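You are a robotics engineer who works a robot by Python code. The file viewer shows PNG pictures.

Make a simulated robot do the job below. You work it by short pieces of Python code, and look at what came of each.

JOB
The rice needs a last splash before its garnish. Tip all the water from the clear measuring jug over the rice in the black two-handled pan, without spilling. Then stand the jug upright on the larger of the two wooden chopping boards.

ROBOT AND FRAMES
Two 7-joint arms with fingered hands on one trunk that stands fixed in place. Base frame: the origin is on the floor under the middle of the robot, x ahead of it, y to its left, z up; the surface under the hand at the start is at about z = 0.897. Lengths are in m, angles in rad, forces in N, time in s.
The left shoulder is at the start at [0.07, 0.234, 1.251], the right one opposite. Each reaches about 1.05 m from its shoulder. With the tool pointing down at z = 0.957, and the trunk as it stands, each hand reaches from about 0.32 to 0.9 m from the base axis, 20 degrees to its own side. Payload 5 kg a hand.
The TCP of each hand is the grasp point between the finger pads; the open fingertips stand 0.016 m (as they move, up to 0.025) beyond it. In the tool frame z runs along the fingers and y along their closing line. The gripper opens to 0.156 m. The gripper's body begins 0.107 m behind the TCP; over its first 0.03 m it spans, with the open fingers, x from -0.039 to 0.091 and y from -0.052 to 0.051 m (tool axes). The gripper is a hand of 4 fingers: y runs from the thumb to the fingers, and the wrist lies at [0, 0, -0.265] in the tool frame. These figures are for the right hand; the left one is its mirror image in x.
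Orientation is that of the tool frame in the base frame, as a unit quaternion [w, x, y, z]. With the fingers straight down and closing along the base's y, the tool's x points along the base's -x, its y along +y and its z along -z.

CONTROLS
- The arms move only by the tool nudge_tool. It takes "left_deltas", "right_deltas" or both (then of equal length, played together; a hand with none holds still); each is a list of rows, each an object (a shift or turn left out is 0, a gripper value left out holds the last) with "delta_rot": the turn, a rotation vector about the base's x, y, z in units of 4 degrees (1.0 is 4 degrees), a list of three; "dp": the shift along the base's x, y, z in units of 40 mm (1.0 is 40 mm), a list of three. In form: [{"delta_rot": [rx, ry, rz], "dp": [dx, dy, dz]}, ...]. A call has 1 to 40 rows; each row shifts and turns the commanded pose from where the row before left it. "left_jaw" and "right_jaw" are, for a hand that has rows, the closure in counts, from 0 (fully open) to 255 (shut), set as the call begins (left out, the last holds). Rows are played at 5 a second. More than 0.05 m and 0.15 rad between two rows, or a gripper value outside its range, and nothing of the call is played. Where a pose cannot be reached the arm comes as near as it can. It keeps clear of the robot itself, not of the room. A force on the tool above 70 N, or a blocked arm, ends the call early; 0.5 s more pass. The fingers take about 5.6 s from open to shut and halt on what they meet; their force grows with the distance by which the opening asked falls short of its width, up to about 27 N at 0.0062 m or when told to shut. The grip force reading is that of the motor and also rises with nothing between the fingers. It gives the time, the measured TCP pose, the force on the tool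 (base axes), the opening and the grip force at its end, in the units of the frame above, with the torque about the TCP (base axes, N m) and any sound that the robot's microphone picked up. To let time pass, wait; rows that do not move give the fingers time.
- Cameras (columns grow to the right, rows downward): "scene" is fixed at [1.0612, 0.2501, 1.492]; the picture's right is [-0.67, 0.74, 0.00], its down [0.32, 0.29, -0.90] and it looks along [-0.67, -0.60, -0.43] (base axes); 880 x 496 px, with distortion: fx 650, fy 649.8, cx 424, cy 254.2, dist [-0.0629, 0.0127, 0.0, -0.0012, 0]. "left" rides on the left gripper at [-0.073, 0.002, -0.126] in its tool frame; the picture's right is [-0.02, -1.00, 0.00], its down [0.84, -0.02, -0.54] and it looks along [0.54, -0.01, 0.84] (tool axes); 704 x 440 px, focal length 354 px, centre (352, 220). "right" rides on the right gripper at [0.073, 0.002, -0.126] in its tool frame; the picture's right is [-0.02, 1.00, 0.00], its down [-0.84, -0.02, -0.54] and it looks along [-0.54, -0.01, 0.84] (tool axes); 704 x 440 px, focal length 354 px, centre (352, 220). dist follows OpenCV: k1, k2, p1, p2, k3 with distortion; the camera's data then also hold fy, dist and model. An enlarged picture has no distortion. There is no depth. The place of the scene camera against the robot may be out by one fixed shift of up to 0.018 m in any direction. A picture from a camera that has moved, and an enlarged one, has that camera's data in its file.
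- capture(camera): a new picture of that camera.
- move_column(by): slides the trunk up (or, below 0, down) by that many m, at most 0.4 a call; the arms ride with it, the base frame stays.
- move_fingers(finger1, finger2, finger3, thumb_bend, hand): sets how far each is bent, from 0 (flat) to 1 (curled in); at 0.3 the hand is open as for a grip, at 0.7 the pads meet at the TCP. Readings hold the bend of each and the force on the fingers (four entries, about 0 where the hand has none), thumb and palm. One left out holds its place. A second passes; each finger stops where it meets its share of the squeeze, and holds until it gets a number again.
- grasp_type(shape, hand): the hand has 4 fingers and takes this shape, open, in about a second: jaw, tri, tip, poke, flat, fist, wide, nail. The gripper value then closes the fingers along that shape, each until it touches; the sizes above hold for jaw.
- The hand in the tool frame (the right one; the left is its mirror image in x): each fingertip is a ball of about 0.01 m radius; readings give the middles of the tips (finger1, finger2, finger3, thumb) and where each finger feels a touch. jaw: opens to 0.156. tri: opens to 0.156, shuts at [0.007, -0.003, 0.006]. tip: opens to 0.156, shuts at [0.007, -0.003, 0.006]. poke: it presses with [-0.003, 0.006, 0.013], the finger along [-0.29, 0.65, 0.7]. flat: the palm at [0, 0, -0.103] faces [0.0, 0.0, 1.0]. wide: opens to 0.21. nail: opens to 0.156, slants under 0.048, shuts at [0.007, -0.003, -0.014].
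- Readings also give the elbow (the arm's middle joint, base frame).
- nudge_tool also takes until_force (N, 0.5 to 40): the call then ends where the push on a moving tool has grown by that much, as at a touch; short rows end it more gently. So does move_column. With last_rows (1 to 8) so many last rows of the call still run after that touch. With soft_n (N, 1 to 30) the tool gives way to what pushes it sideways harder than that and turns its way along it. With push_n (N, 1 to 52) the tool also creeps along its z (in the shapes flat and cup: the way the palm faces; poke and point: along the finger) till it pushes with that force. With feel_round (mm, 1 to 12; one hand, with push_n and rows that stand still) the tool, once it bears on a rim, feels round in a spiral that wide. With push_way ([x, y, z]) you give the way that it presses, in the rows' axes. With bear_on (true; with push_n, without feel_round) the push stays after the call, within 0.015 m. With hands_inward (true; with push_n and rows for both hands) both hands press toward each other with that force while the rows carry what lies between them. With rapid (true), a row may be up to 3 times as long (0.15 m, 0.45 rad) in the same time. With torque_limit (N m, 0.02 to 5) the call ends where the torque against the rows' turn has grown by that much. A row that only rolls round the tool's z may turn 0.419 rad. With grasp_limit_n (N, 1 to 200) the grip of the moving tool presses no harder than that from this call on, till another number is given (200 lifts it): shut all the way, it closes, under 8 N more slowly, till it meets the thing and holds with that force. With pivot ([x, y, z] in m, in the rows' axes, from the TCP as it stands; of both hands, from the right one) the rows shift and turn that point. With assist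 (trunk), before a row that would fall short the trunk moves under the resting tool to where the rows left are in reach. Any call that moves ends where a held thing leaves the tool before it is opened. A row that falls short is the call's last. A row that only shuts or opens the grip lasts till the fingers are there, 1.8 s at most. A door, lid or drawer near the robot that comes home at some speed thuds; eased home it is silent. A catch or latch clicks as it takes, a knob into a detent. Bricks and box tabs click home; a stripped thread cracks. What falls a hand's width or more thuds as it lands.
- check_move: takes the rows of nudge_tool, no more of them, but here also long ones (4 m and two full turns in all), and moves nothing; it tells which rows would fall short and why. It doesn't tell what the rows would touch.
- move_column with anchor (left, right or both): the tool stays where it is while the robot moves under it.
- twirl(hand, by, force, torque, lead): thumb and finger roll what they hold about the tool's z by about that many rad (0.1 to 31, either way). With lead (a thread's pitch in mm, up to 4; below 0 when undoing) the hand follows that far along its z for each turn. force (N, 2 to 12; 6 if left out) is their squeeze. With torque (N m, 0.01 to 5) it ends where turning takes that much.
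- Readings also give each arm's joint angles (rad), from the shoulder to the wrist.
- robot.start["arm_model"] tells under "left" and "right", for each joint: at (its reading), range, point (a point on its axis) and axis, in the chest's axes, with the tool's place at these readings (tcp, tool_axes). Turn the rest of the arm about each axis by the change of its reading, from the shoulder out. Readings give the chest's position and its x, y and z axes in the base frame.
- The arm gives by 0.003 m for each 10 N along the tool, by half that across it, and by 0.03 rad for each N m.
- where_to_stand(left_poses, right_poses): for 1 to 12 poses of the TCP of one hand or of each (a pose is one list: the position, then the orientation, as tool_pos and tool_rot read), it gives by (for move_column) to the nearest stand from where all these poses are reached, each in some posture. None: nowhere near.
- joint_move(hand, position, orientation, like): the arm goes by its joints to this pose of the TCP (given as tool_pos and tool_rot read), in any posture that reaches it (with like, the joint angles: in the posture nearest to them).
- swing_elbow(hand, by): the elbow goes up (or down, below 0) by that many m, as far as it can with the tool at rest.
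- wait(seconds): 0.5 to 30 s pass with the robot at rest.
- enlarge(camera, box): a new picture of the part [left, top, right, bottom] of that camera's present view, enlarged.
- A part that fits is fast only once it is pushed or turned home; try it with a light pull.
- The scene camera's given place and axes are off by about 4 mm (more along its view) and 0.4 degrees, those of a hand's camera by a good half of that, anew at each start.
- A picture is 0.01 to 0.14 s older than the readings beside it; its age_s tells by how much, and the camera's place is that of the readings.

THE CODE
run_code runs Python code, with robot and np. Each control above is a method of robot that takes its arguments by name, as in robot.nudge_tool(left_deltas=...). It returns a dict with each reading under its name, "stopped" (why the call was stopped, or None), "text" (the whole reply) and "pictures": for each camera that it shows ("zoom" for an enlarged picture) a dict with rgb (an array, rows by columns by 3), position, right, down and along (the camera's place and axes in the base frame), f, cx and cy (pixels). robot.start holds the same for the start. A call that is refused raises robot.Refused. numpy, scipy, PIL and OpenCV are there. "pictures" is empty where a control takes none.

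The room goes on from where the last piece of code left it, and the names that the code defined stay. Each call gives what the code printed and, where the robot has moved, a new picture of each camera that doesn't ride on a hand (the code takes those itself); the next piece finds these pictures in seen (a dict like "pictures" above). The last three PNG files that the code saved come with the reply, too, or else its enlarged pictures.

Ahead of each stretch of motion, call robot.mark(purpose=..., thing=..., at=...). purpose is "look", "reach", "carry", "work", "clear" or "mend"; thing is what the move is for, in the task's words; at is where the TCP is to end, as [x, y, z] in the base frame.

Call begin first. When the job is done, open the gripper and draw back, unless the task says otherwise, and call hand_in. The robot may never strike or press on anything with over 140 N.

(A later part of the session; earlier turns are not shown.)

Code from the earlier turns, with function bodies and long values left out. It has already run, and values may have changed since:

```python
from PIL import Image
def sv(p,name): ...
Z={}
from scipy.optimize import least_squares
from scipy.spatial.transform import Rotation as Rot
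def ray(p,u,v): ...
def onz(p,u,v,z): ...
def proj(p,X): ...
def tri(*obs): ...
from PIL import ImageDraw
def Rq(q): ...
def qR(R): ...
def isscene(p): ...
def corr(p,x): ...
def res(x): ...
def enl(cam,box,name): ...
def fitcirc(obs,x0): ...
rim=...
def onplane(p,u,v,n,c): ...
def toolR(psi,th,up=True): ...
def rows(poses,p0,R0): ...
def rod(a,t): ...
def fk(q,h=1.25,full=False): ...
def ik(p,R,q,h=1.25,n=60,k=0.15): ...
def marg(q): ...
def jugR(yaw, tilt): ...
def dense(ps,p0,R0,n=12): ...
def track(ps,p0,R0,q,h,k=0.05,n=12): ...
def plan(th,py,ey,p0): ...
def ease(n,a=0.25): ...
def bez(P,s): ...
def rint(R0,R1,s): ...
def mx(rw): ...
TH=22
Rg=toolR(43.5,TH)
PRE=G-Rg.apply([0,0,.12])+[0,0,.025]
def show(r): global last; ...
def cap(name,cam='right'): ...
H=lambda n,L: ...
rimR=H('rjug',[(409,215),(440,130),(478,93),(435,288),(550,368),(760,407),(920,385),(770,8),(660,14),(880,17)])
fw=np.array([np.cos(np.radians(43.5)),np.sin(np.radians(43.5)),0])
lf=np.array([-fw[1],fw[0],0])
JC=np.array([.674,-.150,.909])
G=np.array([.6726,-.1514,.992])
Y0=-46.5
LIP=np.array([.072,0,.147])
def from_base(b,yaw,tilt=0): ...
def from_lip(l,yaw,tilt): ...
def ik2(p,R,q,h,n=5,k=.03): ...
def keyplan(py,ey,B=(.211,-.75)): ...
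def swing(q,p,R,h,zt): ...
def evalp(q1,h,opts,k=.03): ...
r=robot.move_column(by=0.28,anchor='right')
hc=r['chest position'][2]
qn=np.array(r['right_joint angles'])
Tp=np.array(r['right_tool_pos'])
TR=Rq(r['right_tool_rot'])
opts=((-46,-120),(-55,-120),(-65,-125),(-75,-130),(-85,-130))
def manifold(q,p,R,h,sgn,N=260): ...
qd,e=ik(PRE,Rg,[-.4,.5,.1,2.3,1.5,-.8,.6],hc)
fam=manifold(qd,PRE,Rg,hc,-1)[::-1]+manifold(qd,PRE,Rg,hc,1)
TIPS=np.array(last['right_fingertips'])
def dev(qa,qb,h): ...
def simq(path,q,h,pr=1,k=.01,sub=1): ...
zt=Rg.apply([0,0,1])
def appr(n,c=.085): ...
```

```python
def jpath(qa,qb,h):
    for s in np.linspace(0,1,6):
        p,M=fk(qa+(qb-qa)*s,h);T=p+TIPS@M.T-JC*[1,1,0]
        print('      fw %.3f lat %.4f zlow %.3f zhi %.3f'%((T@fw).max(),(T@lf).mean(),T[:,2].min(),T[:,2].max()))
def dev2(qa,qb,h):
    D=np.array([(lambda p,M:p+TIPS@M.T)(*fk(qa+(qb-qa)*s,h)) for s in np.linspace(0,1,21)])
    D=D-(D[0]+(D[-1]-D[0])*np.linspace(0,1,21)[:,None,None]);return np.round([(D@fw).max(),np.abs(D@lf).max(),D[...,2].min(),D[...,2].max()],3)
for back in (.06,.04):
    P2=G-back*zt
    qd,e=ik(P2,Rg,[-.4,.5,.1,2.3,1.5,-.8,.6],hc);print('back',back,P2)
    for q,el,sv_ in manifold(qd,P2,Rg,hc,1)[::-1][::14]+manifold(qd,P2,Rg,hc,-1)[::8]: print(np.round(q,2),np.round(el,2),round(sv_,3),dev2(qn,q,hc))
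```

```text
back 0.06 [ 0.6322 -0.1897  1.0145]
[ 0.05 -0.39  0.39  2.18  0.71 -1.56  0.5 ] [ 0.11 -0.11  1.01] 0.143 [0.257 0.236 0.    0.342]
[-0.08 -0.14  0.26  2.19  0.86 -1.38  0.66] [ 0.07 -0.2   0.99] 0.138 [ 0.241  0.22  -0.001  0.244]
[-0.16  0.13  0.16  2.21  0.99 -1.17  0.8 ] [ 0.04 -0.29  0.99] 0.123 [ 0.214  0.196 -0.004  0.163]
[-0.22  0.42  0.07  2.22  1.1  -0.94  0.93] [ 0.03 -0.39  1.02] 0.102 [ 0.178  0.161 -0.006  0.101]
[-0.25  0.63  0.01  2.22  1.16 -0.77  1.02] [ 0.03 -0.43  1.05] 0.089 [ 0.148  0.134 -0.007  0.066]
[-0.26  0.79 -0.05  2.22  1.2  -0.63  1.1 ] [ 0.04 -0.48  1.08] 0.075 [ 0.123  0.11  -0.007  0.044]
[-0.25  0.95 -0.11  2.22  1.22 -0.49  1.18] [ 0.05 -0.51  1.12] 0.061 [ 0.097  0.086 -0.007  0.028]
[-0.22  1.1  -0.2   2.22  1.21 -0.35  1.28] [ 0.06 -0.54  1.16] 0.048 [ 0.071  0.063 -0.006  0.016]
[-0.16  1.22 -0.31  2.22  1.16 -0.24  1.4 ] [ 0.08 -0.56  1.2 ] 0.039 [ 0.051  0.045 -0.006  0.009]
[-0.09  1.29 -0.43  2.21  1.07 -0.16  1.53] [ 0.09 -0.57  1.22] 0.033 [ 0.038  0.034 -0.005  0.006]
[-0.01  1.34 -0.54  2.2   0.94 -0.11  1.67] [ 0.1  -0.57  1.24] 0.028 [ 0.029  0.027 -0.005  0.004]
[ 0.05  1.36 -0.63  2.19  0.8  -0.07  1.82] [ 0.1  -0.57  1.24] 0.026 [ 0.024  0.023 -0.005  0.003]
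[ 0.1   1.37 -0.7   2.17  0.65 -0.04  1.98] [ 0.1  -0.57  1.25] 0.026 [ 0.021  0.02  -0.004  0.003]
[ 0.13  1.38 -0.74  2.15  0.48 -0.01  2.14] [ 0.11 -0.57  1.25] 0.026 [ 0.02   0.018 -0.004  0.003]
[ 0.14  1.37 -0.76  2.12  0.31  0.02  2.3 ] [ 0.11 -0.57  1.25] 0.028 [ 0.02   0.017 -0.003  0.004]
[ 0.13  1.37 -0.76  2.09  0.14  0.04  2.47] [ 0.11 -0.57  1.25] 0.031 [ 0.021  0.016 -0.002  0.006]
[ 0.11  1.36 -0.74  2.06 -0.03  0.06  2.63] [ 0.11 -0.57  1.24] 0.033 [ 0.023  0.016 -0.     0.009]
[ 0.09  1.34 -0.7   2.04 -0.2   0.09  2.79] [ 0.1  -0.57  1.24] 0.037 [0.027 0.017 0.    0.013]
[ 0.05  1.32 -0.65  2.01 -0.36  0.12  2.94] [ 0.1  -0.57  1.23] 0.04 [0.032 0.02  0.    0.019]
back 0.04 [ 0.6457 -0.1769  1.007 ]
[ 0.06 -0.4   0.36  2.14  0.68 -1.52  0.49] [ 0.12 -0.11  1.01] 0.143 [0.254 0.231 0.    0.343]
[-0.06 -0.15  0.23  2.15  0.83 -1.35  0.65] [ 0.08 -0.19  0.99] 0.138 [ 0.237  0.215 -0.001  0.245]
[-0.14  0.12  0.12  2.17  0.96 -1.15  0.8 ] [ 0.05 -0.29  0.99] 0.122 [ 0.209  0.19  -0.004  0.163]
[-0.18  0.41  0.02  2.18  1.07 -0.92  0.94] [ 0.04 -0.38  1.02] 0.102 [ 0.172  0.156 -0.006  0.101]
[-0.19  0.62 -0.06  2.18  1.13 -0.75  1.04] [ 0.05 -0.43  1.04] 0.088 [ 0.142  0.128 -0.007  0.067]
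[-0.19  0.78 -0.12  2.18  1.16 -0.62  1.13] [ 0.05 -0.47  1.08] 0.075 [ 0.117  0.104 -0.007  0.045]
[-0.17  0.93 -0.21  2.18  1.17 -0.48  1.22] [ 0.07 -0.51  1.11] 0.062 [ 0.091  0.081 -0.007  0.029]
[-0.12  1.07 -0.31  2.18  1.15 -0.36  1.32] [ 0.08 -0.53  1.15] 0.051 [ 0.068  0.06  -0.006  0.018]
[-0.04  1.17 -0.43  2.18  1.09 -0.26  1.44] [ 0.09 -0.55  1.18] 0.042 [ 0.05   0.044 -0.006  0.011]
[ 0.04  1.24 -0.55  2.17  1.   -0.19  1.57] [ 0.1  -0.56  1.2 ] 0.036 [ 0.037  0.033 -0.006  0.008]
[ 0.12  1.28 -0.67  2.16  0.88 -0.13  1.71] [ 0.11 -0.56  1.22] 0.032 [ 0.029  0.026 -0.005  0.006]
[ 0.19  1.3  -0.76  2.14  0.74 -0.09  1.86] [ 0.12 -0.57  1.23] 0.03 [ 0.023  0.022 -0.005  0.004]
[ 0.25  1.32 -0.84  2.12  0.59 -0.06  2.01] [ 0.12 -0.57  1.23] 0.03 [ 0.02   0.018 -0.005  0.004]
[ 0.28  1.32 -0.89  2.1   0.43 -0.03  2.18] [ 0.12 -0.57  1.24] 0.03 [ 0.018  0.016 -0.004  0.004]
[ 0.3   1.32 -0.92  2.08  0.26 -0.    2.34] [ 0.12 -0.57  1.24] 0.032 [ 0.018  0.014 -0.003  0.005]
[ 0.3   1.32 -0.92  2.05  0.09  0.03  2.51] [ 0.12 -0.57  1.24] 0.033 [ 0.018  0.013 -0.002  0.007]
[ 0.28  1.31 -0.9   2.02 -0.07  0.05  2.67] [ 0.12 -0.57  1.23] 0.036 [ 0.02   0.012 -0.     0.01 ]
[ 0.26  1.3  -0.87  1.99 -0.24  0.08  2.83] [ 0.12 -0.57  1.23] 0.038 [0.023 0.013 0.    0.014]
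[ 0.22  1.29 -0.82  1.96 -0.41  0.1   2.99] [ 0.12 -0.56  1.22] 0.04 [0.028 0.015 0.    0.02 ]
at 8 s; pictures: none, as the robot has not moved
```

```python
def appr2(n,psiG,bul,c=.085):
    RG=toolR(psiG,TH);z=RG.apply([0,0,1]);out=[]
    for s in ease(n):
        psi=43.6+(psiG-43.6)*min(1,s/.45)+bul*np.sin(np.pi*min(1,s/.75))
        out.append((bez([Tp,G-c*z,G-.05*z,G],s),toolR(psi,TH)))
    return out
for psiG,bul in ((46,0),(48,0),(50,0),(46,3),(44,5)):
    print(psiG,bul,robot.check_move(right_deltas=rows(appr2(18,psiG,bul),Tp,TR))['text'].split('\n')[0])
    Q=simq(appr2(18,psiG,bul),qn,hc,3)
    print('   swing->',np.round(swing(Q[-1],G,toolR(psiG,TH),hc,1.1),2))
```

```text
46 0 every row is in reach
3 [ 0.599 -0.221  1.051] [ 1.33  1.63 -1.92  2.3   0.86  0.06  1.87] 0.0 dq 0.07 sv 0.008 [ 0.08 -0.59  1.32]
6 [ 0.614 -0.209  1.034] [ 1.4   1.55 -1.96  2.26  1.24  0.03  1.52] 0.0002 dq 0.13 sv 0.004 [ 0.1  -0.58  1.32]
9 [ 0.63  -0.195  1.02 ] [ 1.31  1.48 -1.82  2.21  1.59  0.01  1.2 ] 0.001 dq 0.18 sv 0.001 [ 0.13 -0.58  1.31]
12 [ 0.646 -0.179  1.008] [ 1.71  1.35 -2.21  2.15  2.01  0.06  0.88] 0.0 dq 0.04 sv 0.014 [ 0.17 -0.57  1.33]
15 [ 0.663 -0.161  0.997] [ 1.71  1.25 -2.23  2.1   2.08  0.12  0.86] 0.0 dq 0.03 sv 0.023 [ 0.21 -0.56  1.34]
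18 [ 0.673 -0.151  0.992] [ 1.7   1.2  -2.22  2.07  2.1   0.14  0.85] 0.0 dq 0.01 sv 0.026 [ 0.22 -0.55  1.34]
   swing-> [ 1.51  1.24 -1.95  1.99  2.7  -0.01  0.23]
48 0 every row is in reach
3 [ 0.599 -0.222  1.051] [ 1.24  1.63 -1.84  2.28  0.74  0.08  1.98] 0.0 dq 0.02 sv 0.011 [ 0.08 -0.59  1.32]
6 [ 0.615 -0.21   1.034] [ 1.22  1.54 -1.84  2.2   0.69  0.12  2.03] 0.0 dq 0.03 sv 0.014 [ 0.11 -0.58  1.31]
9 [ 0.631 -0.196  1.02 ] [ 1.2   1.46 -1.83  2.13  0.68  0.13  2.03] 0.0 dq 0.05 sv 0.017 [ 0.13 -0.58  1.3 ]
12 [ 0.647 -0.179  1.008] [ 1.07  1.39 -1.68  2.1   0.85  0.08  1.87] 0.0 dq 0.06 sv 0.015 [ 0.15 -0.57  1.29]
15 [ 0.664 -0.161  0.997] [ 0.92  1.32 -1.5   2.06  0.92  0.03  1.78] 0.0 dq 0.05 sv 0.015 [ 0.17 -0.57  1.27]
18 [ 0.673 -0.151  0.992] [ 0.86  1.27 -1.44  2.03  0.92  0.    1.77] 0.0 dq 0.01 sv 0.018 [ 0.18 -0.56  1.25]
   swing-> [ 0.51  1.2  -1.08  1.83 -0.43  0.19  3.  ]
50 0 every row is in reach
3 [ 0.6   -0.222  1.051] [ 1.17  1.63 -1.78  2.26  0.65  0.11  2.07] 0.0 dq 0.05 sv 0.014 [ 0.08 -0.59  1.33]
6 [ 0.616 -0.211  1.034] [ 1.13  1.54 -1.77  2.14  0.45  0.17  2.24] 0.0 dq 0.06 sv 0.021 [ 0.11 -0.58  1.31]
9 [ 0.632 -0.197  1.02 ] [ 1.14  1.45 -1.78  2.06  0.38  0.2   2.31] 0.0 dq 0.02 sv 0.028 [ 0.13 -0.58  1.3 ]
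12 [ 0.648 -0.18   1.008] [ 1.09  1.38 -1.73  2.03  0.47  0.16  2.23] 0.0 dq 0.03 sv 0.028 [ 0.16 -0.57  1.29]
15 [ 0.664 -0.161  0.997] [ 1.03  1.31 -1.67  1.99  0.53  0.13  2.17] 0.0 dq 0.02 sv 0.029 [ 0.17 -0.56  1.27]
18 [ 0.673 -0.151  0.992] [ 1.01  1.27 -1.63  1.96  0.55  0.11  2.15] 0.0 dq 0.0 sv 0.03 [ 0.18 -0.56  1.26]
   swing-> [ 0.53  1.19 -1.09  1.8  -0.43  0.24  3.  ]
46 3 every row is in reach
3 [ 0.599 -0.221  1.051] [ 1.15  1.63 -1.76  2.25  0.61  0.11  2.1 ] 0.0 dq 0.07 sv 0.015 [ 0.08 -0.59  1.33]
6 [ 0.614 -0.209  1.034] [ 1.11  1.54 -1.74  2.15  0.45  0.17  2.24] 0.0 dq 0.03 sv 0.021 [ 0.11 -0.58  1.31]
9 [ 0.63  -0.195  1.02 ] [ 1.07  1.46 -1.71  2.11  0.53  0.15  2.17] 0.0 dq 0.07 sv 0.021 [ 0.13 -0.58  1.3 ]
12 [ 0.646 -0.179  1.008] [ 0.7   1.39 -1.3   2.12  0.83  0.02  1.85] 0.0 dq 0.21 sv 0.013 [ 0.14 -0.57  1.27]
15 [ 0.663 -0.161  0.997] [ 0.57  1.29 -1.15  2.07  0.81 -0.04  1.83] 0.0 dq 0.03 sv 0.022 [ 0.15 -0.56  1.24]
18 [ 0.673 -0.151  0.992] [ 0.58  1.24 -1.15  2.04  0.81 -0.06  1.83] 0.0 dq 0.01 sv 0.025 [ 0.16 -0.56  1.23]
   swing-> [-0.    0.86 -0.33  2.08  1.21 -0.52  1.14]
44 5 every row is in reach
3 [ 0.598 -0.221  1.051] [ 1.12  1.62 -1.74  2.25  0.56  0.13  2.15] 0.0 dq 0.09 sv 0.016 [ 0.08 -0.59  1.33]
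6 [ 0.613 -0.208  1.034] [ 1.08  1.54 -1.72  2.14  0.39  0.18  2.29] 0.0 dq 0.03 sv 0.023 [ 0.11 -0.58  1.31]
9 [ 0.629 -0.193  1.02 ] [ 1.02  1.46 -1.65  2.12  0.55  0.13  2.14] 0.0 dq 0.1 sv 0.019 [ 0.13 -0.58  1.3 ]
12 [ 0.645 -0.178  1.008] [ 0.36  1.35 -0.94  2.14  0.82 -0.05  1.82] 0.0 dq 0.28 sv 0.02 [ 0.13 -0.57  1.25]
15 [ 0.663 -0.161  0.997] [ 0.33  1.24 -0.89  2.09  0.77 -0.12  1.82] 0.0 dq 0.03 sv 0.033 [ 0.14 -0.56  1.21]
18 [ 0.673 -0.151  0.992] [ 0.36  1.19 -0.91  2.06  0.77 -0.14  1.8 ] 0.0 dq 0.01 sv 0.036 [ 0.14 -0.55  1.2 ]
   swing-> [-0.02  0.85 -0.34  2.09  1.1  -0.5   1.23]
at 8 s; pictures: scene
```

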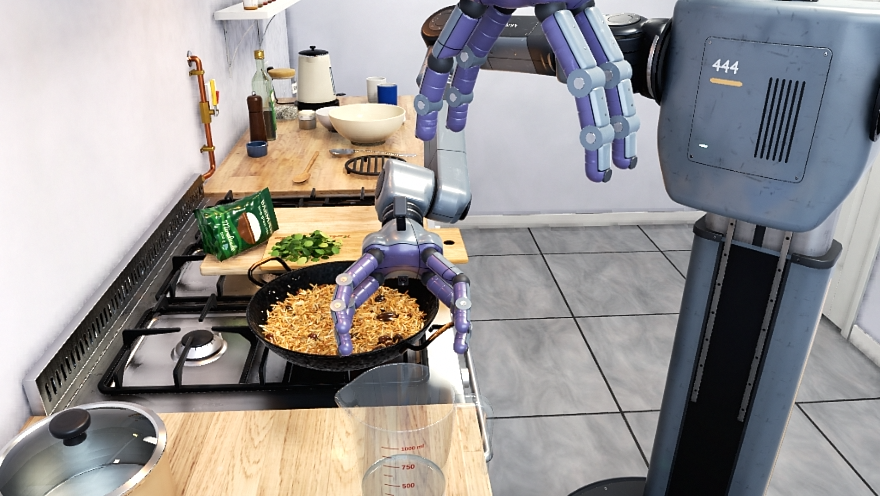

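```python
Rg=toolR(44.5,TH);Rel=jugR(Y0,0).inv()*Rg
for bul in (5,6.5,8):
    Q=simq(appr2(18,44.5,bul),qn,hc,0);print(bul,np.round(Q[-1],2),np.abs(np.diff(Q,axis=0)).max(),robot.check_move(right_deltas=rows(appr2(18,44.5,bul),Tp,TR))['text'].split('\n')[0])
qG=simq(appr2(18,44.5,6),qn,hc,1)[-1]
def rest(q0,h,lift,py,ey,k=.02):
    q=q0.copy();out=[];E=0;SV=1
    for i,(p,R) in enumerate(dense(keyplan(py,ey)[2:],G+[0,0,lift],Rg,12)):
        q,e=ik2(p,R,q,h,6,k);E=max(E,e)
        pp,_,ps,ax=fk(q,h,True);SV=min(SV,np.linalg.svd(np.r_[np.cross(ax,pp-ps).T,0.3*ax.T])[1][-1])
        if i%12==11: out.append('%d:%.2f%s'%(marg(q).argmin()+1,marg(q).min(),'!' if E>.003 else ''));E=0
        if i==35: qp=q.copy()
    print('    ',py,ey,' '.join(out),round(SV,3),np.round(qp,2),np.round(q,2))
for lift in (.13,.17):
    for dz in (0,.08,.15):
        h=hc+lift;qs=swing(qG,G+[0,0,lift],Rg,h,fk(qG,h,True)[2][3][2]-dz);print(lift,dz,np.round(qs,2))
        for py,ey in ((-55,-115),(-70,-125)): rest(qs,h,lift,py,ey)
```

```text
5 [ 0.42  1.21 -0.98  2.05  0.76 -0.11  1.84] 0.30605039173102555 every row is in reach
6.5 [ 0.46  1.22 -1.03  2.04  0.67 -0.09  1.93] 0.2956396288643037 every row is in reach
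8 [ 0.48  1.22 -1.06  2.03  0.6  -0.07  2.  ] 0.2703809959406951 every row is in reach
1 [ 0.592 -0.226  1.06 ] [ 1.21  1.67 -1.81  2.31  0.71  0.08  2.02] 0.0 dq 0.13 sv 0.012 [ 0.07 -0.59  1.33]
2 [ 0.594 -0.224  1.057] [ 1.14  1.65 -1.75  2.27  0.62  0.11  2.1 ] 0.0 dq 0.09 sv 0.015 [ 0.07 -0.59  1.33]
3 [ 0.598 -0.221  1.051] [ 1.08  1.62 -1.7   2.23  0.49  0.14  2.21] 0.0 dq 0.12 sv 0.018 [ 0.08 -0.59  1.33]
4 [ 0.603 -0.217  1.045] [ 1.04  1.59 -1.68  2.18  0.38  0.18  2.31] 0.0 dq 0.11 sv 0.023 [ 0.09 -0.59  1.32]
5 [ 0.608 -0.213  1.039] [ 1.03  1.56 -1.67  2.14  0.31  0.21  2.37] 0.0 dq 0.07 sv 0.026 [ 0.1  -0.58  1.31]
6 [ 0.613 -0.208  1.034] [ 1.04  1.53 -1.67  2.1   0.27  0.22  2.4 ] 0.0 dq 0.04 sv 0.029 [ 0.11 -0.58  1.31]
7 [ 0.618 -0.203  1.029] [ 1.03  1.5  -1.68  2.08  0.27  0.22  2.41] 0.0 dq 0.03 sv 0.03 [ 0.12 -0.58  1.3 ]
8 [ 0.624 -0.199  1.024] [ 1.03  1.48 -1.67  2.07  0.29  0.21  2.38] 0.0 dq 0.03 sv 0.029 [ 0.12 -0.58  1.3 ]
9 [ 0.629 -0.194  1.02 ] [ 1.    1.46 -1.64  2.07  0.36  0.18  2.32] 0.0 dq 0.07 sv 0.026 [ 0.13 -0.58  1.3 ]
10 [ 0.634 -0.189  1.016] [ 0.94  1.44 -1.57  2.09  0.48  0.14  2.21] 0.0 dq 0.11 sv 0.021 [ 0.13 -0.58  1.29]
11 [ 0.64  -0.183  1.012] [ 0.78  1.41 -1.4   2.11  0.64  0.07  2.04] 0.0 dq 0.17 sv 0.016 [ 0.14 -0.58  1.28]
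12 [ 0.645 -0.178  1.008] [ 0.51  1.37 -1.1   2.12  0.72 -0.    1.93] 0.0 dq 0.3 sv 0.017 [ 0.13 -0.57  1.26]
13 [ 0.651 -0.172  1.004] [ 0.37  1.32 -0.95  2.11  0.69 -0.05  1.94] 0.0 dq 0.15 sv 0.025 [ 0.13 -0.57  1.24]
14 [ 0.657 -0.166  1.001] [ 0.4   1.29 -0.98  2.09  0.69 -0.06  1.93] 0.0 dq 0.03 sv 0.028 [ 0.14 -0.56  1.23]
15 [ 0.663 -0.161  0.997] [ 0.42  1.26 -0.99  2.08  0.69 -0.08  1.92] 0.0 dq 0.03 sv 0.03 [ 0.14 -0.56  1.22]
16 [ 0.668 -0.156  0.995] [ 0.43  1.24 -1.    2.06  0.7  -0.09  1.91] 0.0 dq 0.02 sv 0.031 [ 0.15 -0.56  1.22]
17 [ 0.671 -0.153  0.993] [ 0.44  1.22 -1.01  2.05  0.7  -0.09  1.9 ] 0.0 dq 0.02 sv 0.032 [ 0.15 -0.55  1.21]
18 [ 0.673 -0.151  0.992] [ 0.45  1.21 -1.01  2.05  0.7  -0.09  1.9 ] 0.0 dq 0.01 sv 0.033 [ 0.15 -0.55  1.21]
0.13 0 [ 0.45  1.21 -1.01  2.05  0.7  -0.09  1.9 ]
     -55 -115 7:0.09! 7:0.32! 1:0.01! 2:0.16! 2:0.28 4:0.41 4:0.56 6:0.32 0.025 [-1.14  2.55 -0.61  2.15  1.43  1.93  2.89] [-0.5   1.93 -1.55  2.07  1.95  1.69  1.63]
     -70 -125 7:0.06! 1:0.01! 1:0.00! 2:0.15! 2:0.22 4:0.32 4:0.47 4:0.30 0.036 [-1.15  2.42 -0.32  2.08  1.6   1.94  2.93] [-0.55  1.97 -1.42  2.22  2.17  1.68  1.59]
0.13 0.08 [ 0.05  0.97 -0.45  2.09  1.12 -0.4   1.3 ]
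     -55 -115 1:0.04 1:0.27 5:0.20 1:0.30 1:0.27 1:0.26 2:0.36 2:0.17 0.022 [-0.67  0.74  0.53  1.72  2.67 -1.28  1.63] [-0.84 -0.23  1.39  2.08  1.81 -0.93  0.4 ]
     -70 -125 4:0.03 1:0.26 5:0.36 4:0.19 1:0.18 1:0.22 2:0.30 2:0.06 0.024 [-0.71  0.49  0.6   1.92  2.5  -1.05  1.68] [-0.94 -0.34  1.24  2.24  1.68 -0.65  0.55]
0.13 0.15 [-0.07  0.69 -0.22  2.09  1.11 -0.65  1.1 ]
     -55 -115 4:0.17 1:0.38 5:0.35 4:0.35 4:0.36 1:0.34 2:0.33 2:0.16 0.071 [-0.59  0.61  0.58  1.74  2.52 -1.34  1.73] [-0.79 -0.24  1.42  2.08  1.77 -0.97  0.41]
     -70 -125 4:0.03 4:0.29 5:0.47 4:0.19 4:0.21 1:0.28 2:0.28 2:0.05 0.06 [-0.66  0.4   0.63  1.94  2.39 -1.1   1.75] [-0.91 -0.35  1.26  2.24  1.66 -0.68  0.55]
0.17 0 [ 0.45  1.21 -1.01  2.05  0.7  -0.09  1.9 ]
     -55 -115 7:0.05! 7:0.30! 1:0.06! 1:0.29! 2:0.42 4:0.48 6:0.60 6:0.35 0.025 [-1.09  2.12 -0.46  2.02  1.22  1.6   2.86] [-0.5   1.83 -1.51  1.99  1.96  1.66  1.6 ]
     -70 -125 1:0.00 7:0.03! 1:0.05! 4:0.27! 4:0.30 4:0.39 4:0.56 6:0.35 0.037 [-1.1   1.95 -0.32  2.07  1.37  1.48  2.88] [-0.57  1.87 -1.36  2.13  2.18  1.65  1.56]
0.17 0.08 [ 0.05  0.97 -0.45  2.09  1.12 -0.4   1.3 ]
     -55 -115 1:0.07 1:0.30 5:0.17 1:0.31 1:0.25 1:0.24 1:0.38 2:0.19 0.021 [-0.61  0.77  0.42  1.61  2.69 -1.3   1.54] [-0.86 -0.21  1.32  1.99  1.87 -0.88  0.3 ]
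     -70 -125 1:0.00 7:0.03! 1:0.05! 4:0.27! 4:0.30 4:0.39 4:0.56 6:0.35 0.034 [-1.1   1.95 -0.32  2.07  1.37  1.48  2.88] [-0.57  1.87 -1.36  2.13  2.18  1.65  1.56]
0.17 0.15 [-0.07  0.69 -0.22  2.09  1.11 -0.65  1.1 ]
     -55 -115 1:0.21 1:0.41 5:0.34 1:0.39 1:0.35 1:0.32 2:0.36 2:0.18 0.07 [-0.55  0.63  0.49  1.64  2.52 -1.36  1.64] [-0.81 -0.22  1.35  2.    1.82 -0.92  0.31]
     -70 -125 4:0.12 1:0.35 5:0.43 4:0.28 1:0.24 1:0.25 2:0.31 2:0.08 0.057 [-0.64  0.43  0.56  1.83  2.43 -1.11  1.65] [-0.91 -0.33  1.2   2.16  1.72 -0.63  0.44]
at 8 s; pictures: scene
```

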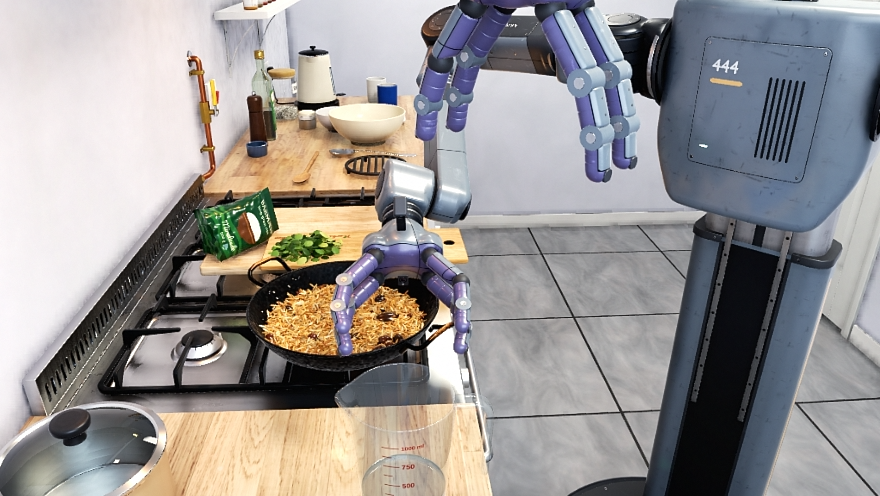

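```python
A=appr2(18,44.5,6);rwA=rows(A,Tp,TR)
robot.mark(purpose='reach',thing='clear measuring jug',at=[float(a) for a in G])
r=robot.nudge_tool(right_deltas=rwA[:13]);show(r);print(A[12][0],np.degrees((Rq(r['right_tool_rot'])*A[12][1].inv()).as_rotvec()))
cap('r3');enl('scene',[310,340,530,496],'s3');enl('left',[330,0,570,150],'l3')
a=(Z['r3']['rgb']/255.)**2.2; Image.fromarray((a*255).astype('uint8')).resize((1408,880),Image.LANCZOS).save('r3.png')
```

```text
stopped None
time 10.9
right_tool_pos [0.6505, -0.1717, 1.0037]
right_tool_rot [-0.212, 0.769, 0.313, 0.515]
right_wrist_force [-0.5, 0.2, 0.2]
right_torque [0.0, -0.05, -0.01]
right_finger_gap 0.1225
right_grip_force 0.0
right_shape jaw
right_bend [0.38, 0.38, 0.38, 0.39]
right_finger forces [0.0, 0.0, 0.1, 0.0, 0.0, 0.0]
right_fingertips [[0.0221, 0.0718, 0.0062], [-0.0217, 0.0721, 0.0056], [-0.0223, -0.0725, 0.0067], [0.022, -0.0723, 0.0062]]
right_joint angles [0.393, 1.316, -0.988, 2.1, 0.586, -0.042, 2.042]
right_elbow [0.1325, -0.565, 1.2383]
right joints allow a turn about the tool's z of [2.269, -6.283]
chest position [0.0006, -0.0008, 1.3364]
[ 0.6513 -0.1723  1.0043] [-0.0557  0.3568 -0.0637]
at 11 s; pictures: scene, s3.png, l3.png, r3.png
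```

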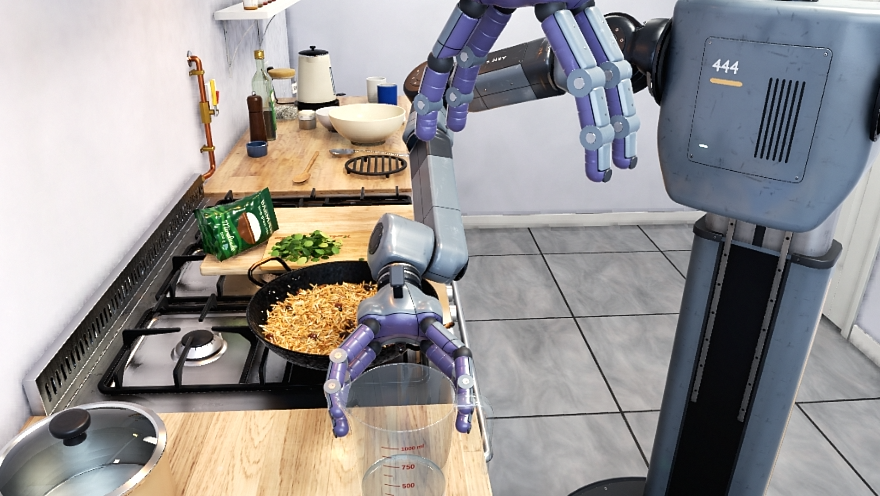

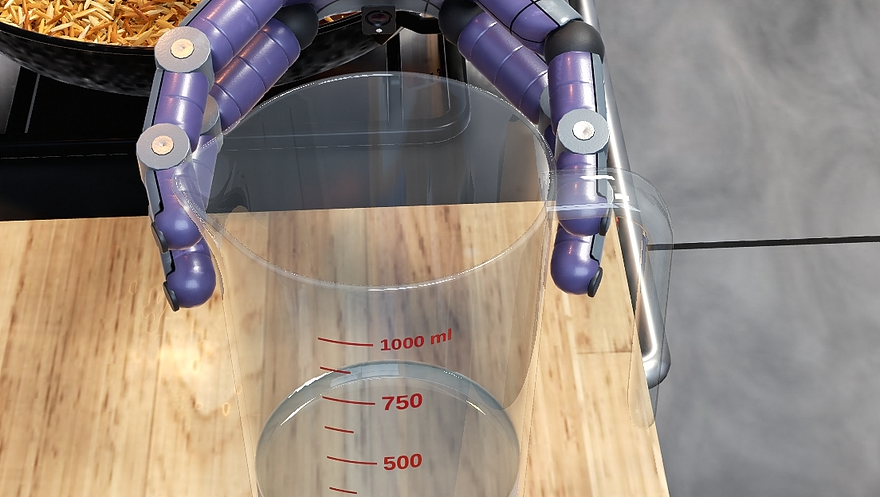

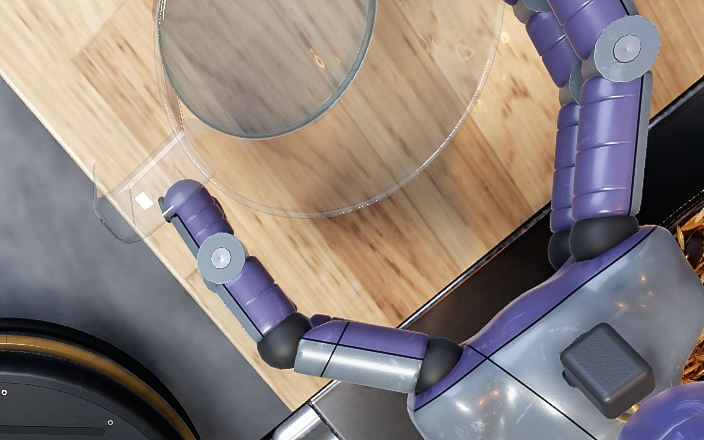

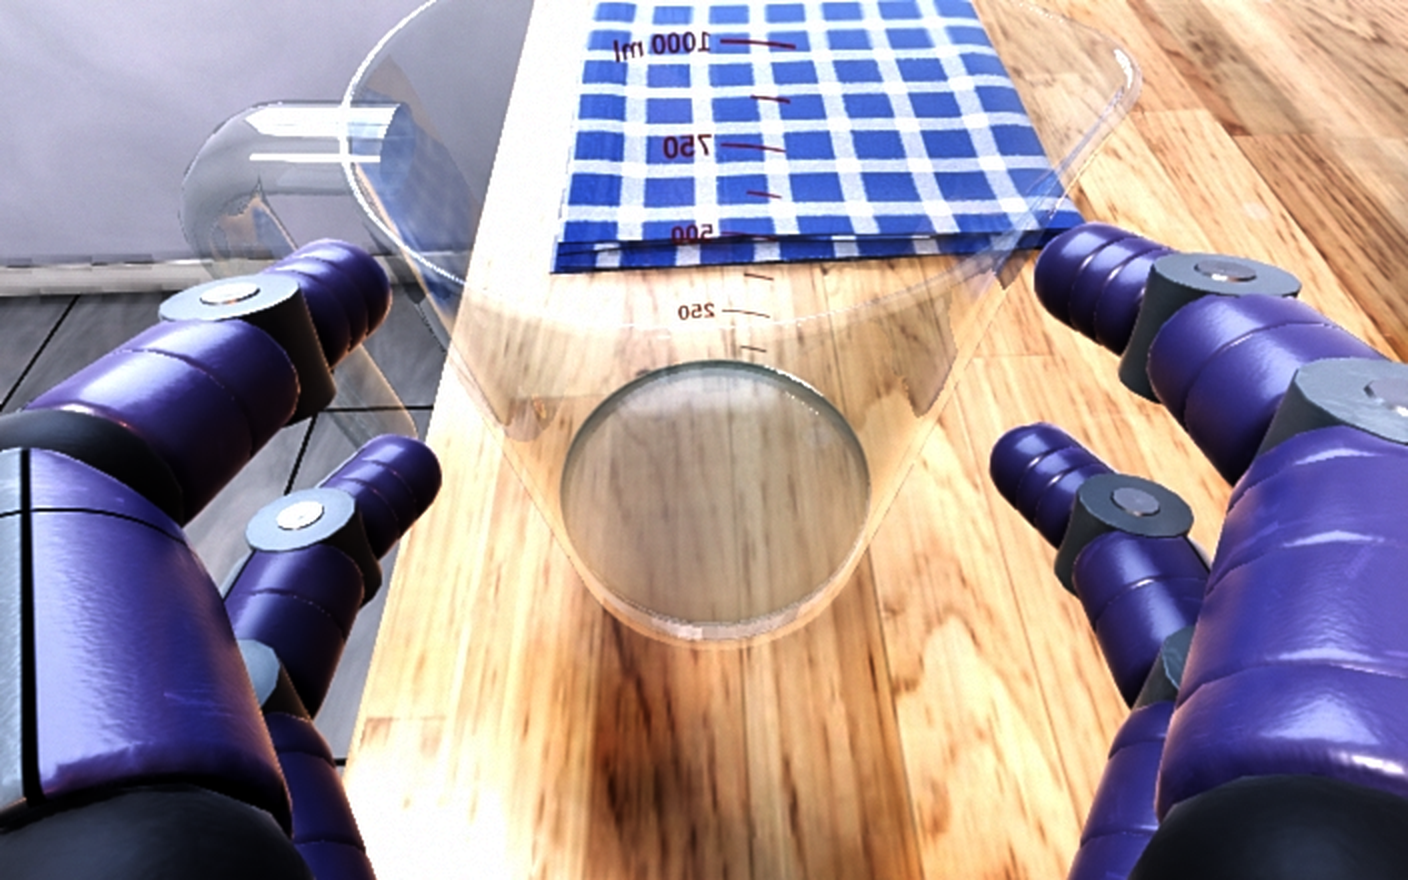

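```python
qn=np.array(r['right_joint angles']);f=fk(qn,hc,True);print('wrist',f[2][5],'ax6',f[3][5],'ax5',f[3][4])
rim3=H('r3',[(339,135),(365,58),(433,0),(385,233),(450,287),(680,338),(900,303)])
rimL3=[('l3',153,30),('l3',175,130),('l3',240,203),('l3',320,218),('l3',410,182),('l3',480,90)]
print(fitcirc(rim+rimR+rim3+rimL3,[.67,-.15,1.05,.06]));print(fitcirc(rimR+rim3,[.67,-.15,1.05,.06]))
print(tri(('rjug',773/2,127/2),('r3',721/2,41/2)),tri(('rjug',1177/2,178/2),('r3',1141/2,80/2)))
Tp=np.array(r['right_tool_pos']);TR=Rq(r['right_tool_rot']);xt=TR.apply([1,0,0])
for n,u,v,x in [('l3',222,258,.034),('l3',184,199,.022),('l3',627,47,.035)]: print(TR.inv().apply(onplane(n,u,v,xt,Tp+xt*x)-Tp))
s=least_squares(lambda x:[np.linalg.norm(onz(n,u,v,1.056)[:2]-x[:2])-x[2] for n,u,v in rimL3],[.67,-.15,.06]);print(s.x)
p=enl('scene',[330,170,530,340],'wr');im=Image.fromarray(p['rgb']);d=ImageDraw.Draw(im)
for k in (-.06,0,.06):
    X=f[2][5]+k*f[3][5];u,v=proj(p,X)[0];rr=.04*p['f']/((X-p['position'])@p['along']);d.ellipse([u-rr,v-rr,u+rr,v+rr],outline='red' if k>0 else 'lime')
im.save('wr.png')
```

```text
wrist [ 0.4762 -0.3425  1.1042] ax6 [ 0.747  -0.5187  0.4159] ax5 [ 0.6573  0.6701 -0.3448]
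(array([ 0.6738, -0.149 ,  1.0571,  0.0601]), array([-1.5, -0.8, -2.7, -1.3, -0.8, -1.9, -1.2, -1.6,  1.7,  1.8, -1. ,
       -0.3,  1. ,  1.3,  1.7, -0.2, -1.6, -1.1, -0.7, -1.6, -1.8, -0.7,
        0.3,  1.4,  2.3,  2.2, -1.6, -1.7, -2.5, -0.7,  1.1,  2.2,  2.6,
        2. ,  2. ,  3.3,  2.4,  0.6, -2.9]))
(array([ 0.6753, -0.1512,  1.0576,  0.0609]), array([ 0.1,  0.3,  0.3, -0.1, -1. , -1.2, -1.4, -0.3,  1.6, -0.4, -0.2,
       -0.4, -1.6,  0.3,  1.6,  1.6,  0.8]))
(array([ 0.7323, -0.1007,  1.0246]), [0.0002, 0.0002]) (array([ 0.7167, -0.2064,  1.0591]), [0.0012, 0.0012])
[ 0.034  -0.0768 -0.0195]
[ 0.022  -0.0747  0.0098]
[ 0.035   0.0687 -0.0591]
[ 0.6701 -0.1467  0.0591]
at 11 s; pictures: wr.png
```

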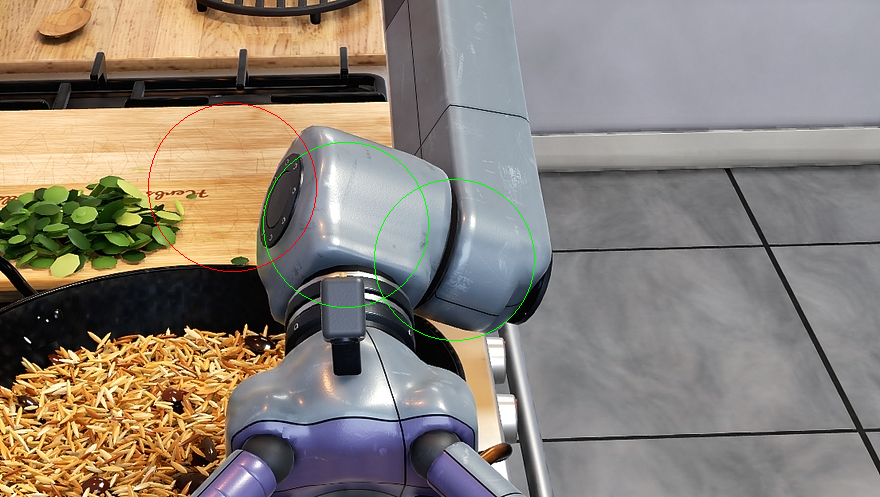

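```python
G=G+np.array([.001,0.0003,0])
A2=[(A[12][0]+(G-A[12][0])*s,rint(A[12][1],Rg,s)) for s in ease(5,.3)]
r=robot.nudge_tool(right_deltas=rows(A2,*A[12]));print(r['right_tool_pos'],r['right_finger forces'],r['right_wrist_force'],r['stopped'])
if r['stopped'] is None and max(r['right_finger forces'])<1.0:
    r=robot.nudge_tool(right_deltas=[{'dp':[0,0,0]}]*3,right_jaw=255,grasp_limit_n=22)
show(r);cap('r4');enl('scene',[310,340,530,496],'s4');enl('left',[330,0,570,150],'l4')
```

```text
[0.6732, -0.1499, 0.9933] [0.1, 0.0, 0.0, 0.1, 0.1, 0.0] [0.7, 0.0, 0.3] None
stopped None
time 14.1
right_tool_pos [0.6728, -0.1503, 0.993]
right_tool_rot [-0.211, 0.771, 0.312, 0.514]
right_wrist_force [-0.8, 0.0, 0.0]
right_mean force [0.06, 0.21, 0.0]
right_torque [-0.03, 0.05, -0.03]
right_finger_gap 0.1091
right_grip_force 22.6
right_shape jaw
right_bend [0.4, 0.44, 0.43, 0.42]
right_finger forces [21.5, 19.9, 19.9, 0.0, 22.6, 0.0]
right_fingertips [[0.0217, 0.068, 0.0057], [-0.0219, 0.0606, 0.006], [-0.0221, -0.063, 0.0066], [0.0219, -0.0655, 0.0059]]
right_touch [[0.0217, 0.0618, 0.0033], [-0.0217, 0.0556, 0.0071], [-0.0206, -0.0575, 0.0063], [0.0222, -0.0591, -0.0033]]
right_joint angles [0.489, 1.218, -1.063, 2.037, 0.609, -0.087, 2.004]
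right_elbow [0.1528, -0.5552, 1.214]
right joints allow a turn about the tool's z of [2.269, -6.283]
chest position [0.0004, -0.0008, 1.3364]
at 14 s; pictures: scene, r4.png, s4.png, l4.png
```

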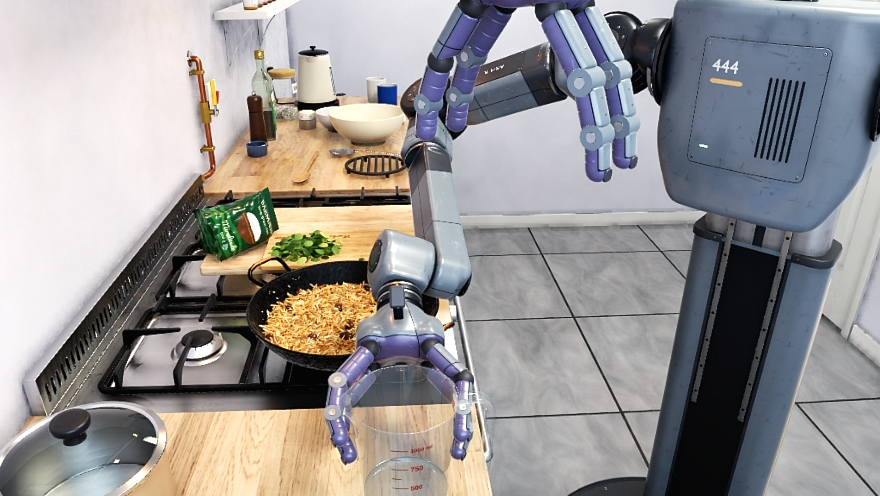

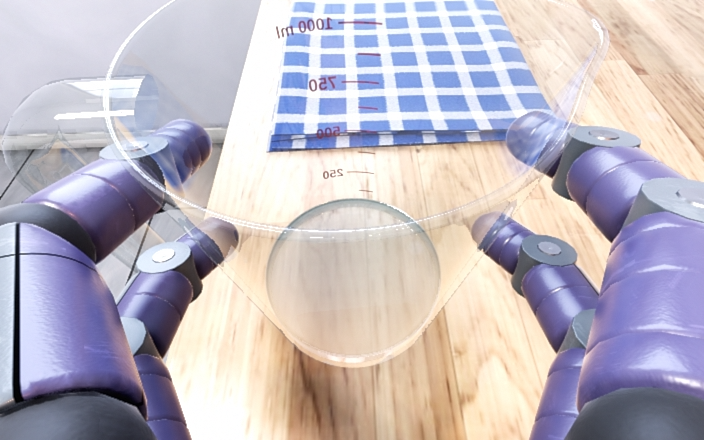

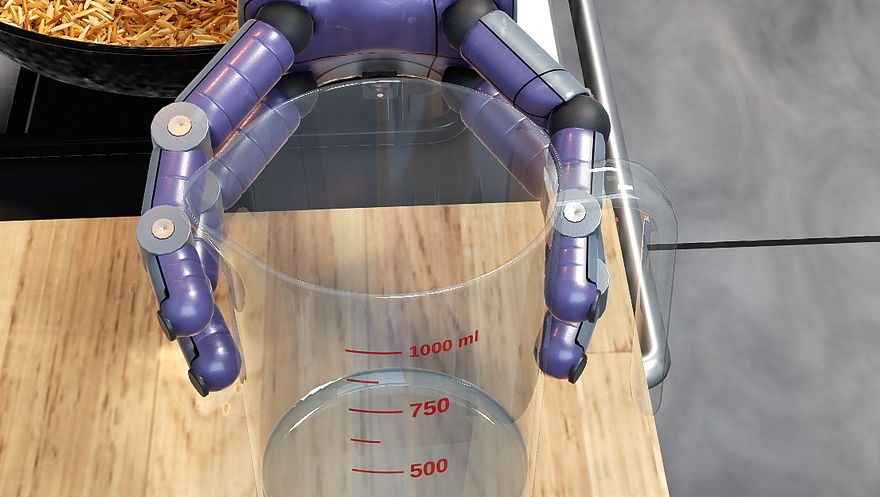

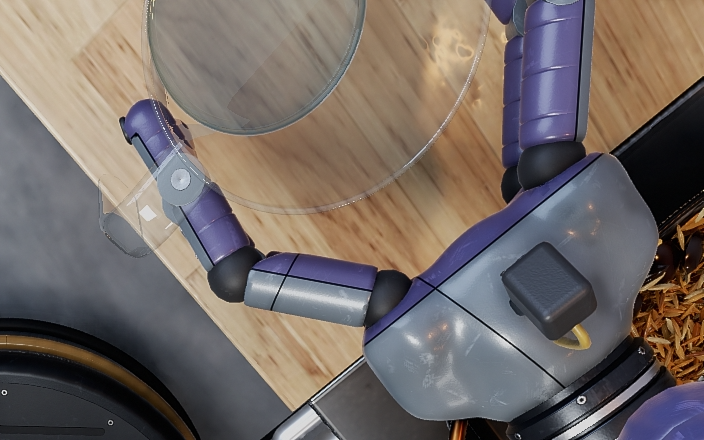

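```python
Gm=np.array(r['right_tool_pos']);GRm=Rq(r['right_tool_rot'])
robot.mark(purpose='carry',thing='clear measuring jug',at=[0.46,-0.37,1.11])
r=robot.move_column(by=0.15);show(r);cap('r5')
if min(np.array(r['right_finger forces'])[[0,1,2,4]])>10:
    r=robot.swing_elbow(hand='right',by=-0.15);show(r)
cap('r6');enl('scene',[290,210,530,420],'s6')
a=(Z['r6']['rgb']/255.)**2.2; Image.fromarray((a*255).astype('uint8')).resize((1408,880),Image.LANCZOS).save('r6.png')
```

```text
stopped None
time 16.4
right_tool_pos [0.675, -0.1519, 1.1418]
right_tool_rot [-0.211, 0.77, 0.311, 0.516]
right_wrist_force [-0.1, -0.3, -2.7]
right_torque [-0.04, -0.01, 0.03]
right_finger_gap 0.1091
right_grip_force 21.9
right_shape jaw
right_bend [0.4, 0.44, 0.43, 0.42]
right_finger forces [21.5, 20.0, 20.0, 0.0, 22.5, 0.0]
right_fingertips [[0.0217, 0.068, 0.0057], [-0.0219, 0.0606, 0.006], [-0.0221, -0.063, 0.0066], [0.0219, -0.0655, 0.0059]]
right_touch [[0.0223, 0.0625, 0.0029], [-0.0207, 0.0546, 0.0076], [-0.0209, -0.057, 0.0071], [0.0223, -0.0587, -0.0033]]
right_joint angles [0.454, 1.21, -1.018, 2.044, 0.684, -0.103, 1.918]
right_elbow [0.1518, -0.5544, 1.358]
chest position [0.0002, 0.0003, 1.4875]
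stopped None
time 18.8
right_tool_pos [0.6736, -0.1501, 1.1434]
right_tool_rot [-0.211, 0.769, 0.311, 0.517]
right_wrist_force [0.4, 0.4, -2.0]
right_torque [-0.01, -0.03, 0.03]
right_finger_gap 0.109
right_grip_force 22.0
right_shape jaw
right_bend [0.4, 0.44, 0.43, 0.42]
right_finger forces [21.5, 19.9, 20.0, 0.1, 22.4, 0.1]
right_fingertips [[0.0217, 0.068, 0.0057], [-0.0219, 0.0606, 0.006], [-0.0221, -0.063, 0.0066], [0.0219, -0.0655, 0.0059]]
right_touch [[0.0217, 0.0616, 0.0025], [-0.0206, 0.0548, 0.0083], [-0.0208, -0.0571, 0.0071], [0.0223, -0.0589, -0.0031]]
right_joint angles [-0.063, 0.679, -0.222, 2.087, 1.096, -0.663, 1.108]
right_elbow [0.0861, -0.4477, 1.209]
chest position [0.0007, -0.0014, 1.4884]
at 19 s; pictures: scene, r5.png, s6.png, r6.png
```

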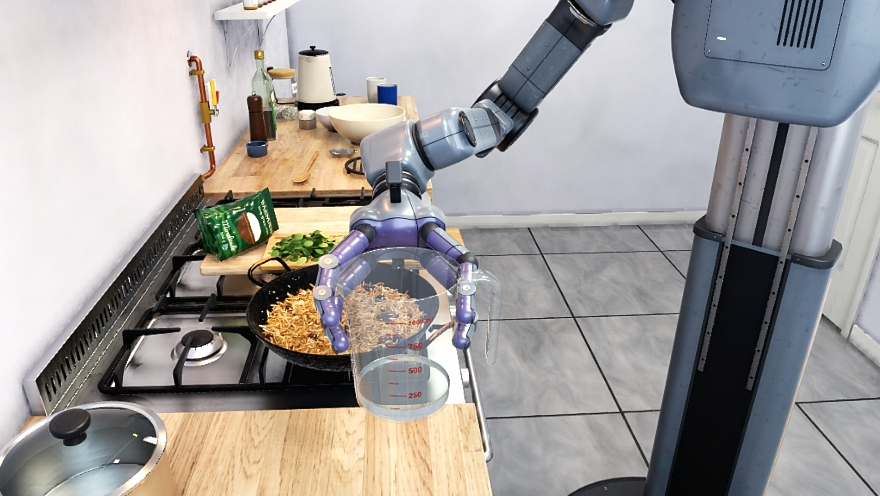

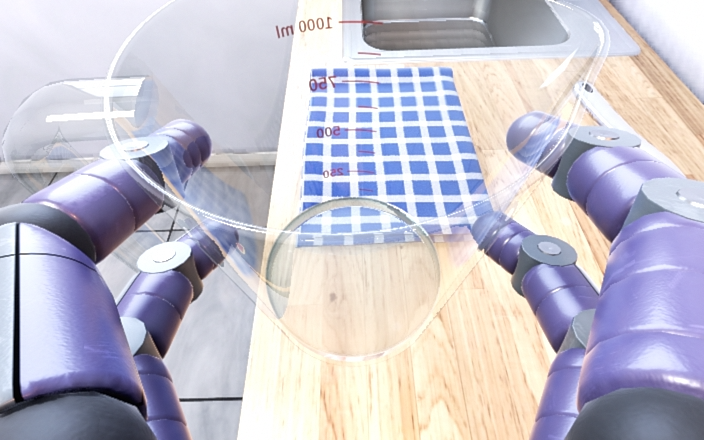

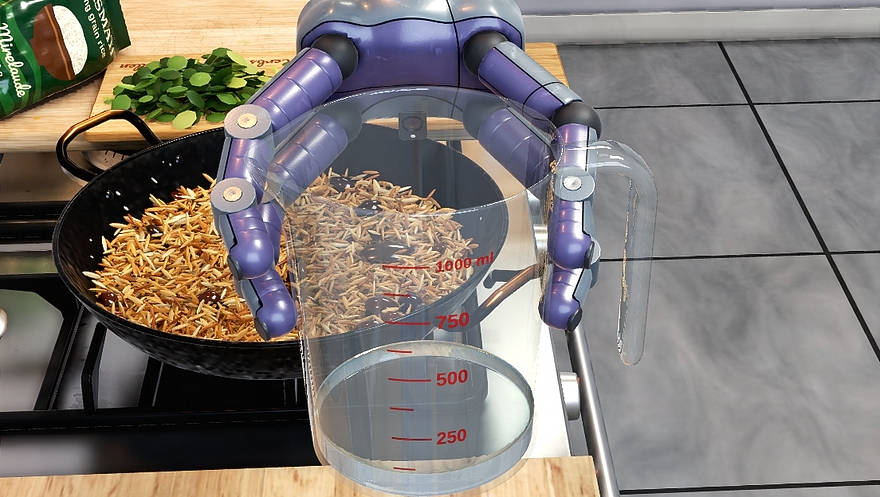

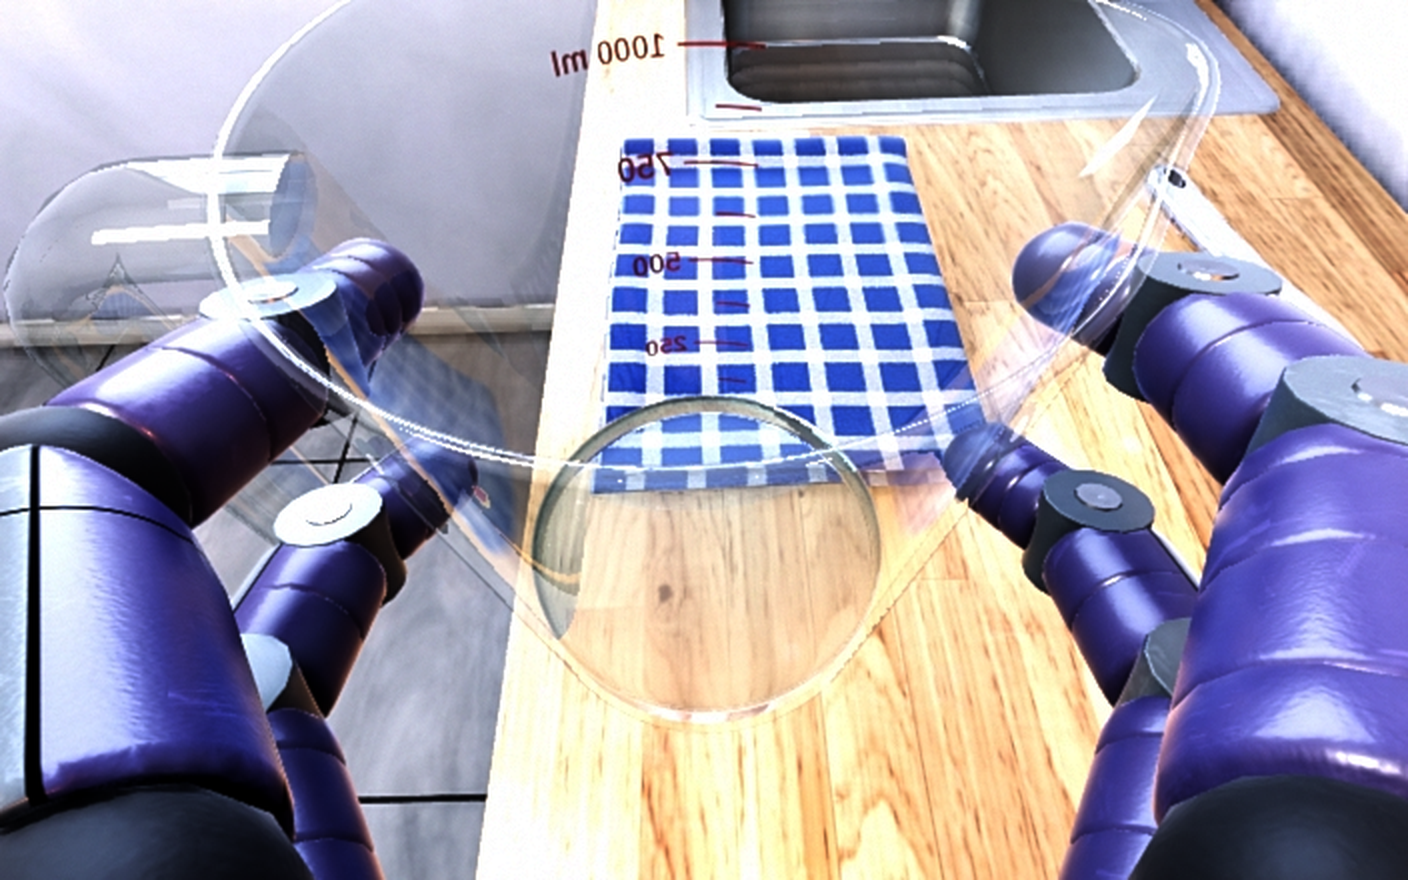

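```python
hc=r['chest position'][2];qn=np.array(r['right_joint angles']);Tp=np.array(r['right_tool_pos']);TR=Rq(r['right_tool_rot'])
def jfit(rimo,marks,spout,x0):
    def rs(x):
        J=Rot.from_rotvec([x[3],x[4],0])*jugR(x[5],0);n=J.apply([0,0,1]);c=x[:3]+.147*n;out=[]
        for o in rimo: out.append(np.linalg.norm(onplane(*o,n,c)-c)-.060)
        for hgt,o in marks:
            rr=.0485+.08*hgt;X=x[:3]+J.apply([rr*np.cos(np.radians(87.5)),rr*np.sin(np.radians(87.5)),hgt]);oo,d=ray(*o);out+=list(np.cross(X-oo,d))
        for o in spout:
            oo,d=ray(*o);out+=list(.5*np.cross(x[:3]+J.apply(LIP)-oo,d))
        return out
    s=least_squares(rs,x0,x_scale=[1,1,1,10,10,500]);print(s.x[:3],np.degrees(s.x[3:5]),s.x[5],np.abs(s.fun).max());return s.x
xa=jfit(rim[:8]+rim3,[(.124,('sbase',408,252)),(.097,('sbase',411,347)),(.069,('sbase',415,444)),(.124,('r3',360.5,20.5)),(.097,('r3',360.5,72.5)),(.069,('r3',361,116.5)),(.038,('r3',361,155))],[('jug',171,182),('r3',570,40)],[.674,-.15,.909,0,0,-46])
rim6=H('r6',[(207,200),(250,88),(346,0),(245,310),(400,425),(650,470),(950,410)])+[('s6',415,87),('s6',340,95),('s6',500,103),('s6',440,214),('s6',500,201),('s6',330,209),('s6',559,155)]
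xb=jfit(rim6,[(.124,('s6',429,268)),(.097,('s6',430,324)),(.069,('s6',431,381)),(.038,('s6',431,439)),(.124,('r6',339,22)),(.097,('r6',342,81)),(.069,('r6',345,130)),(.038,('r6',347,171))],[('r6',607,28)],[.674,-.15,1.059,0,0,-38])
print('mount',(Z['r6']['position']-Tp)@TR.as_matrix())
```

```text
[ 0.6748 -0.1488  0.9091] [ 0.6401 -0.4522] -46.652274624717094 0.0016298683729796537
[ 0.6779 -0.1431  1.059 ] [ 1.0943 -0.4197] -39.66425023571043 0.004234892662351018
mount [ 0.0732  0.0028 -0.1263]
at 19 s; pictures: none, as the robot has not moved
```

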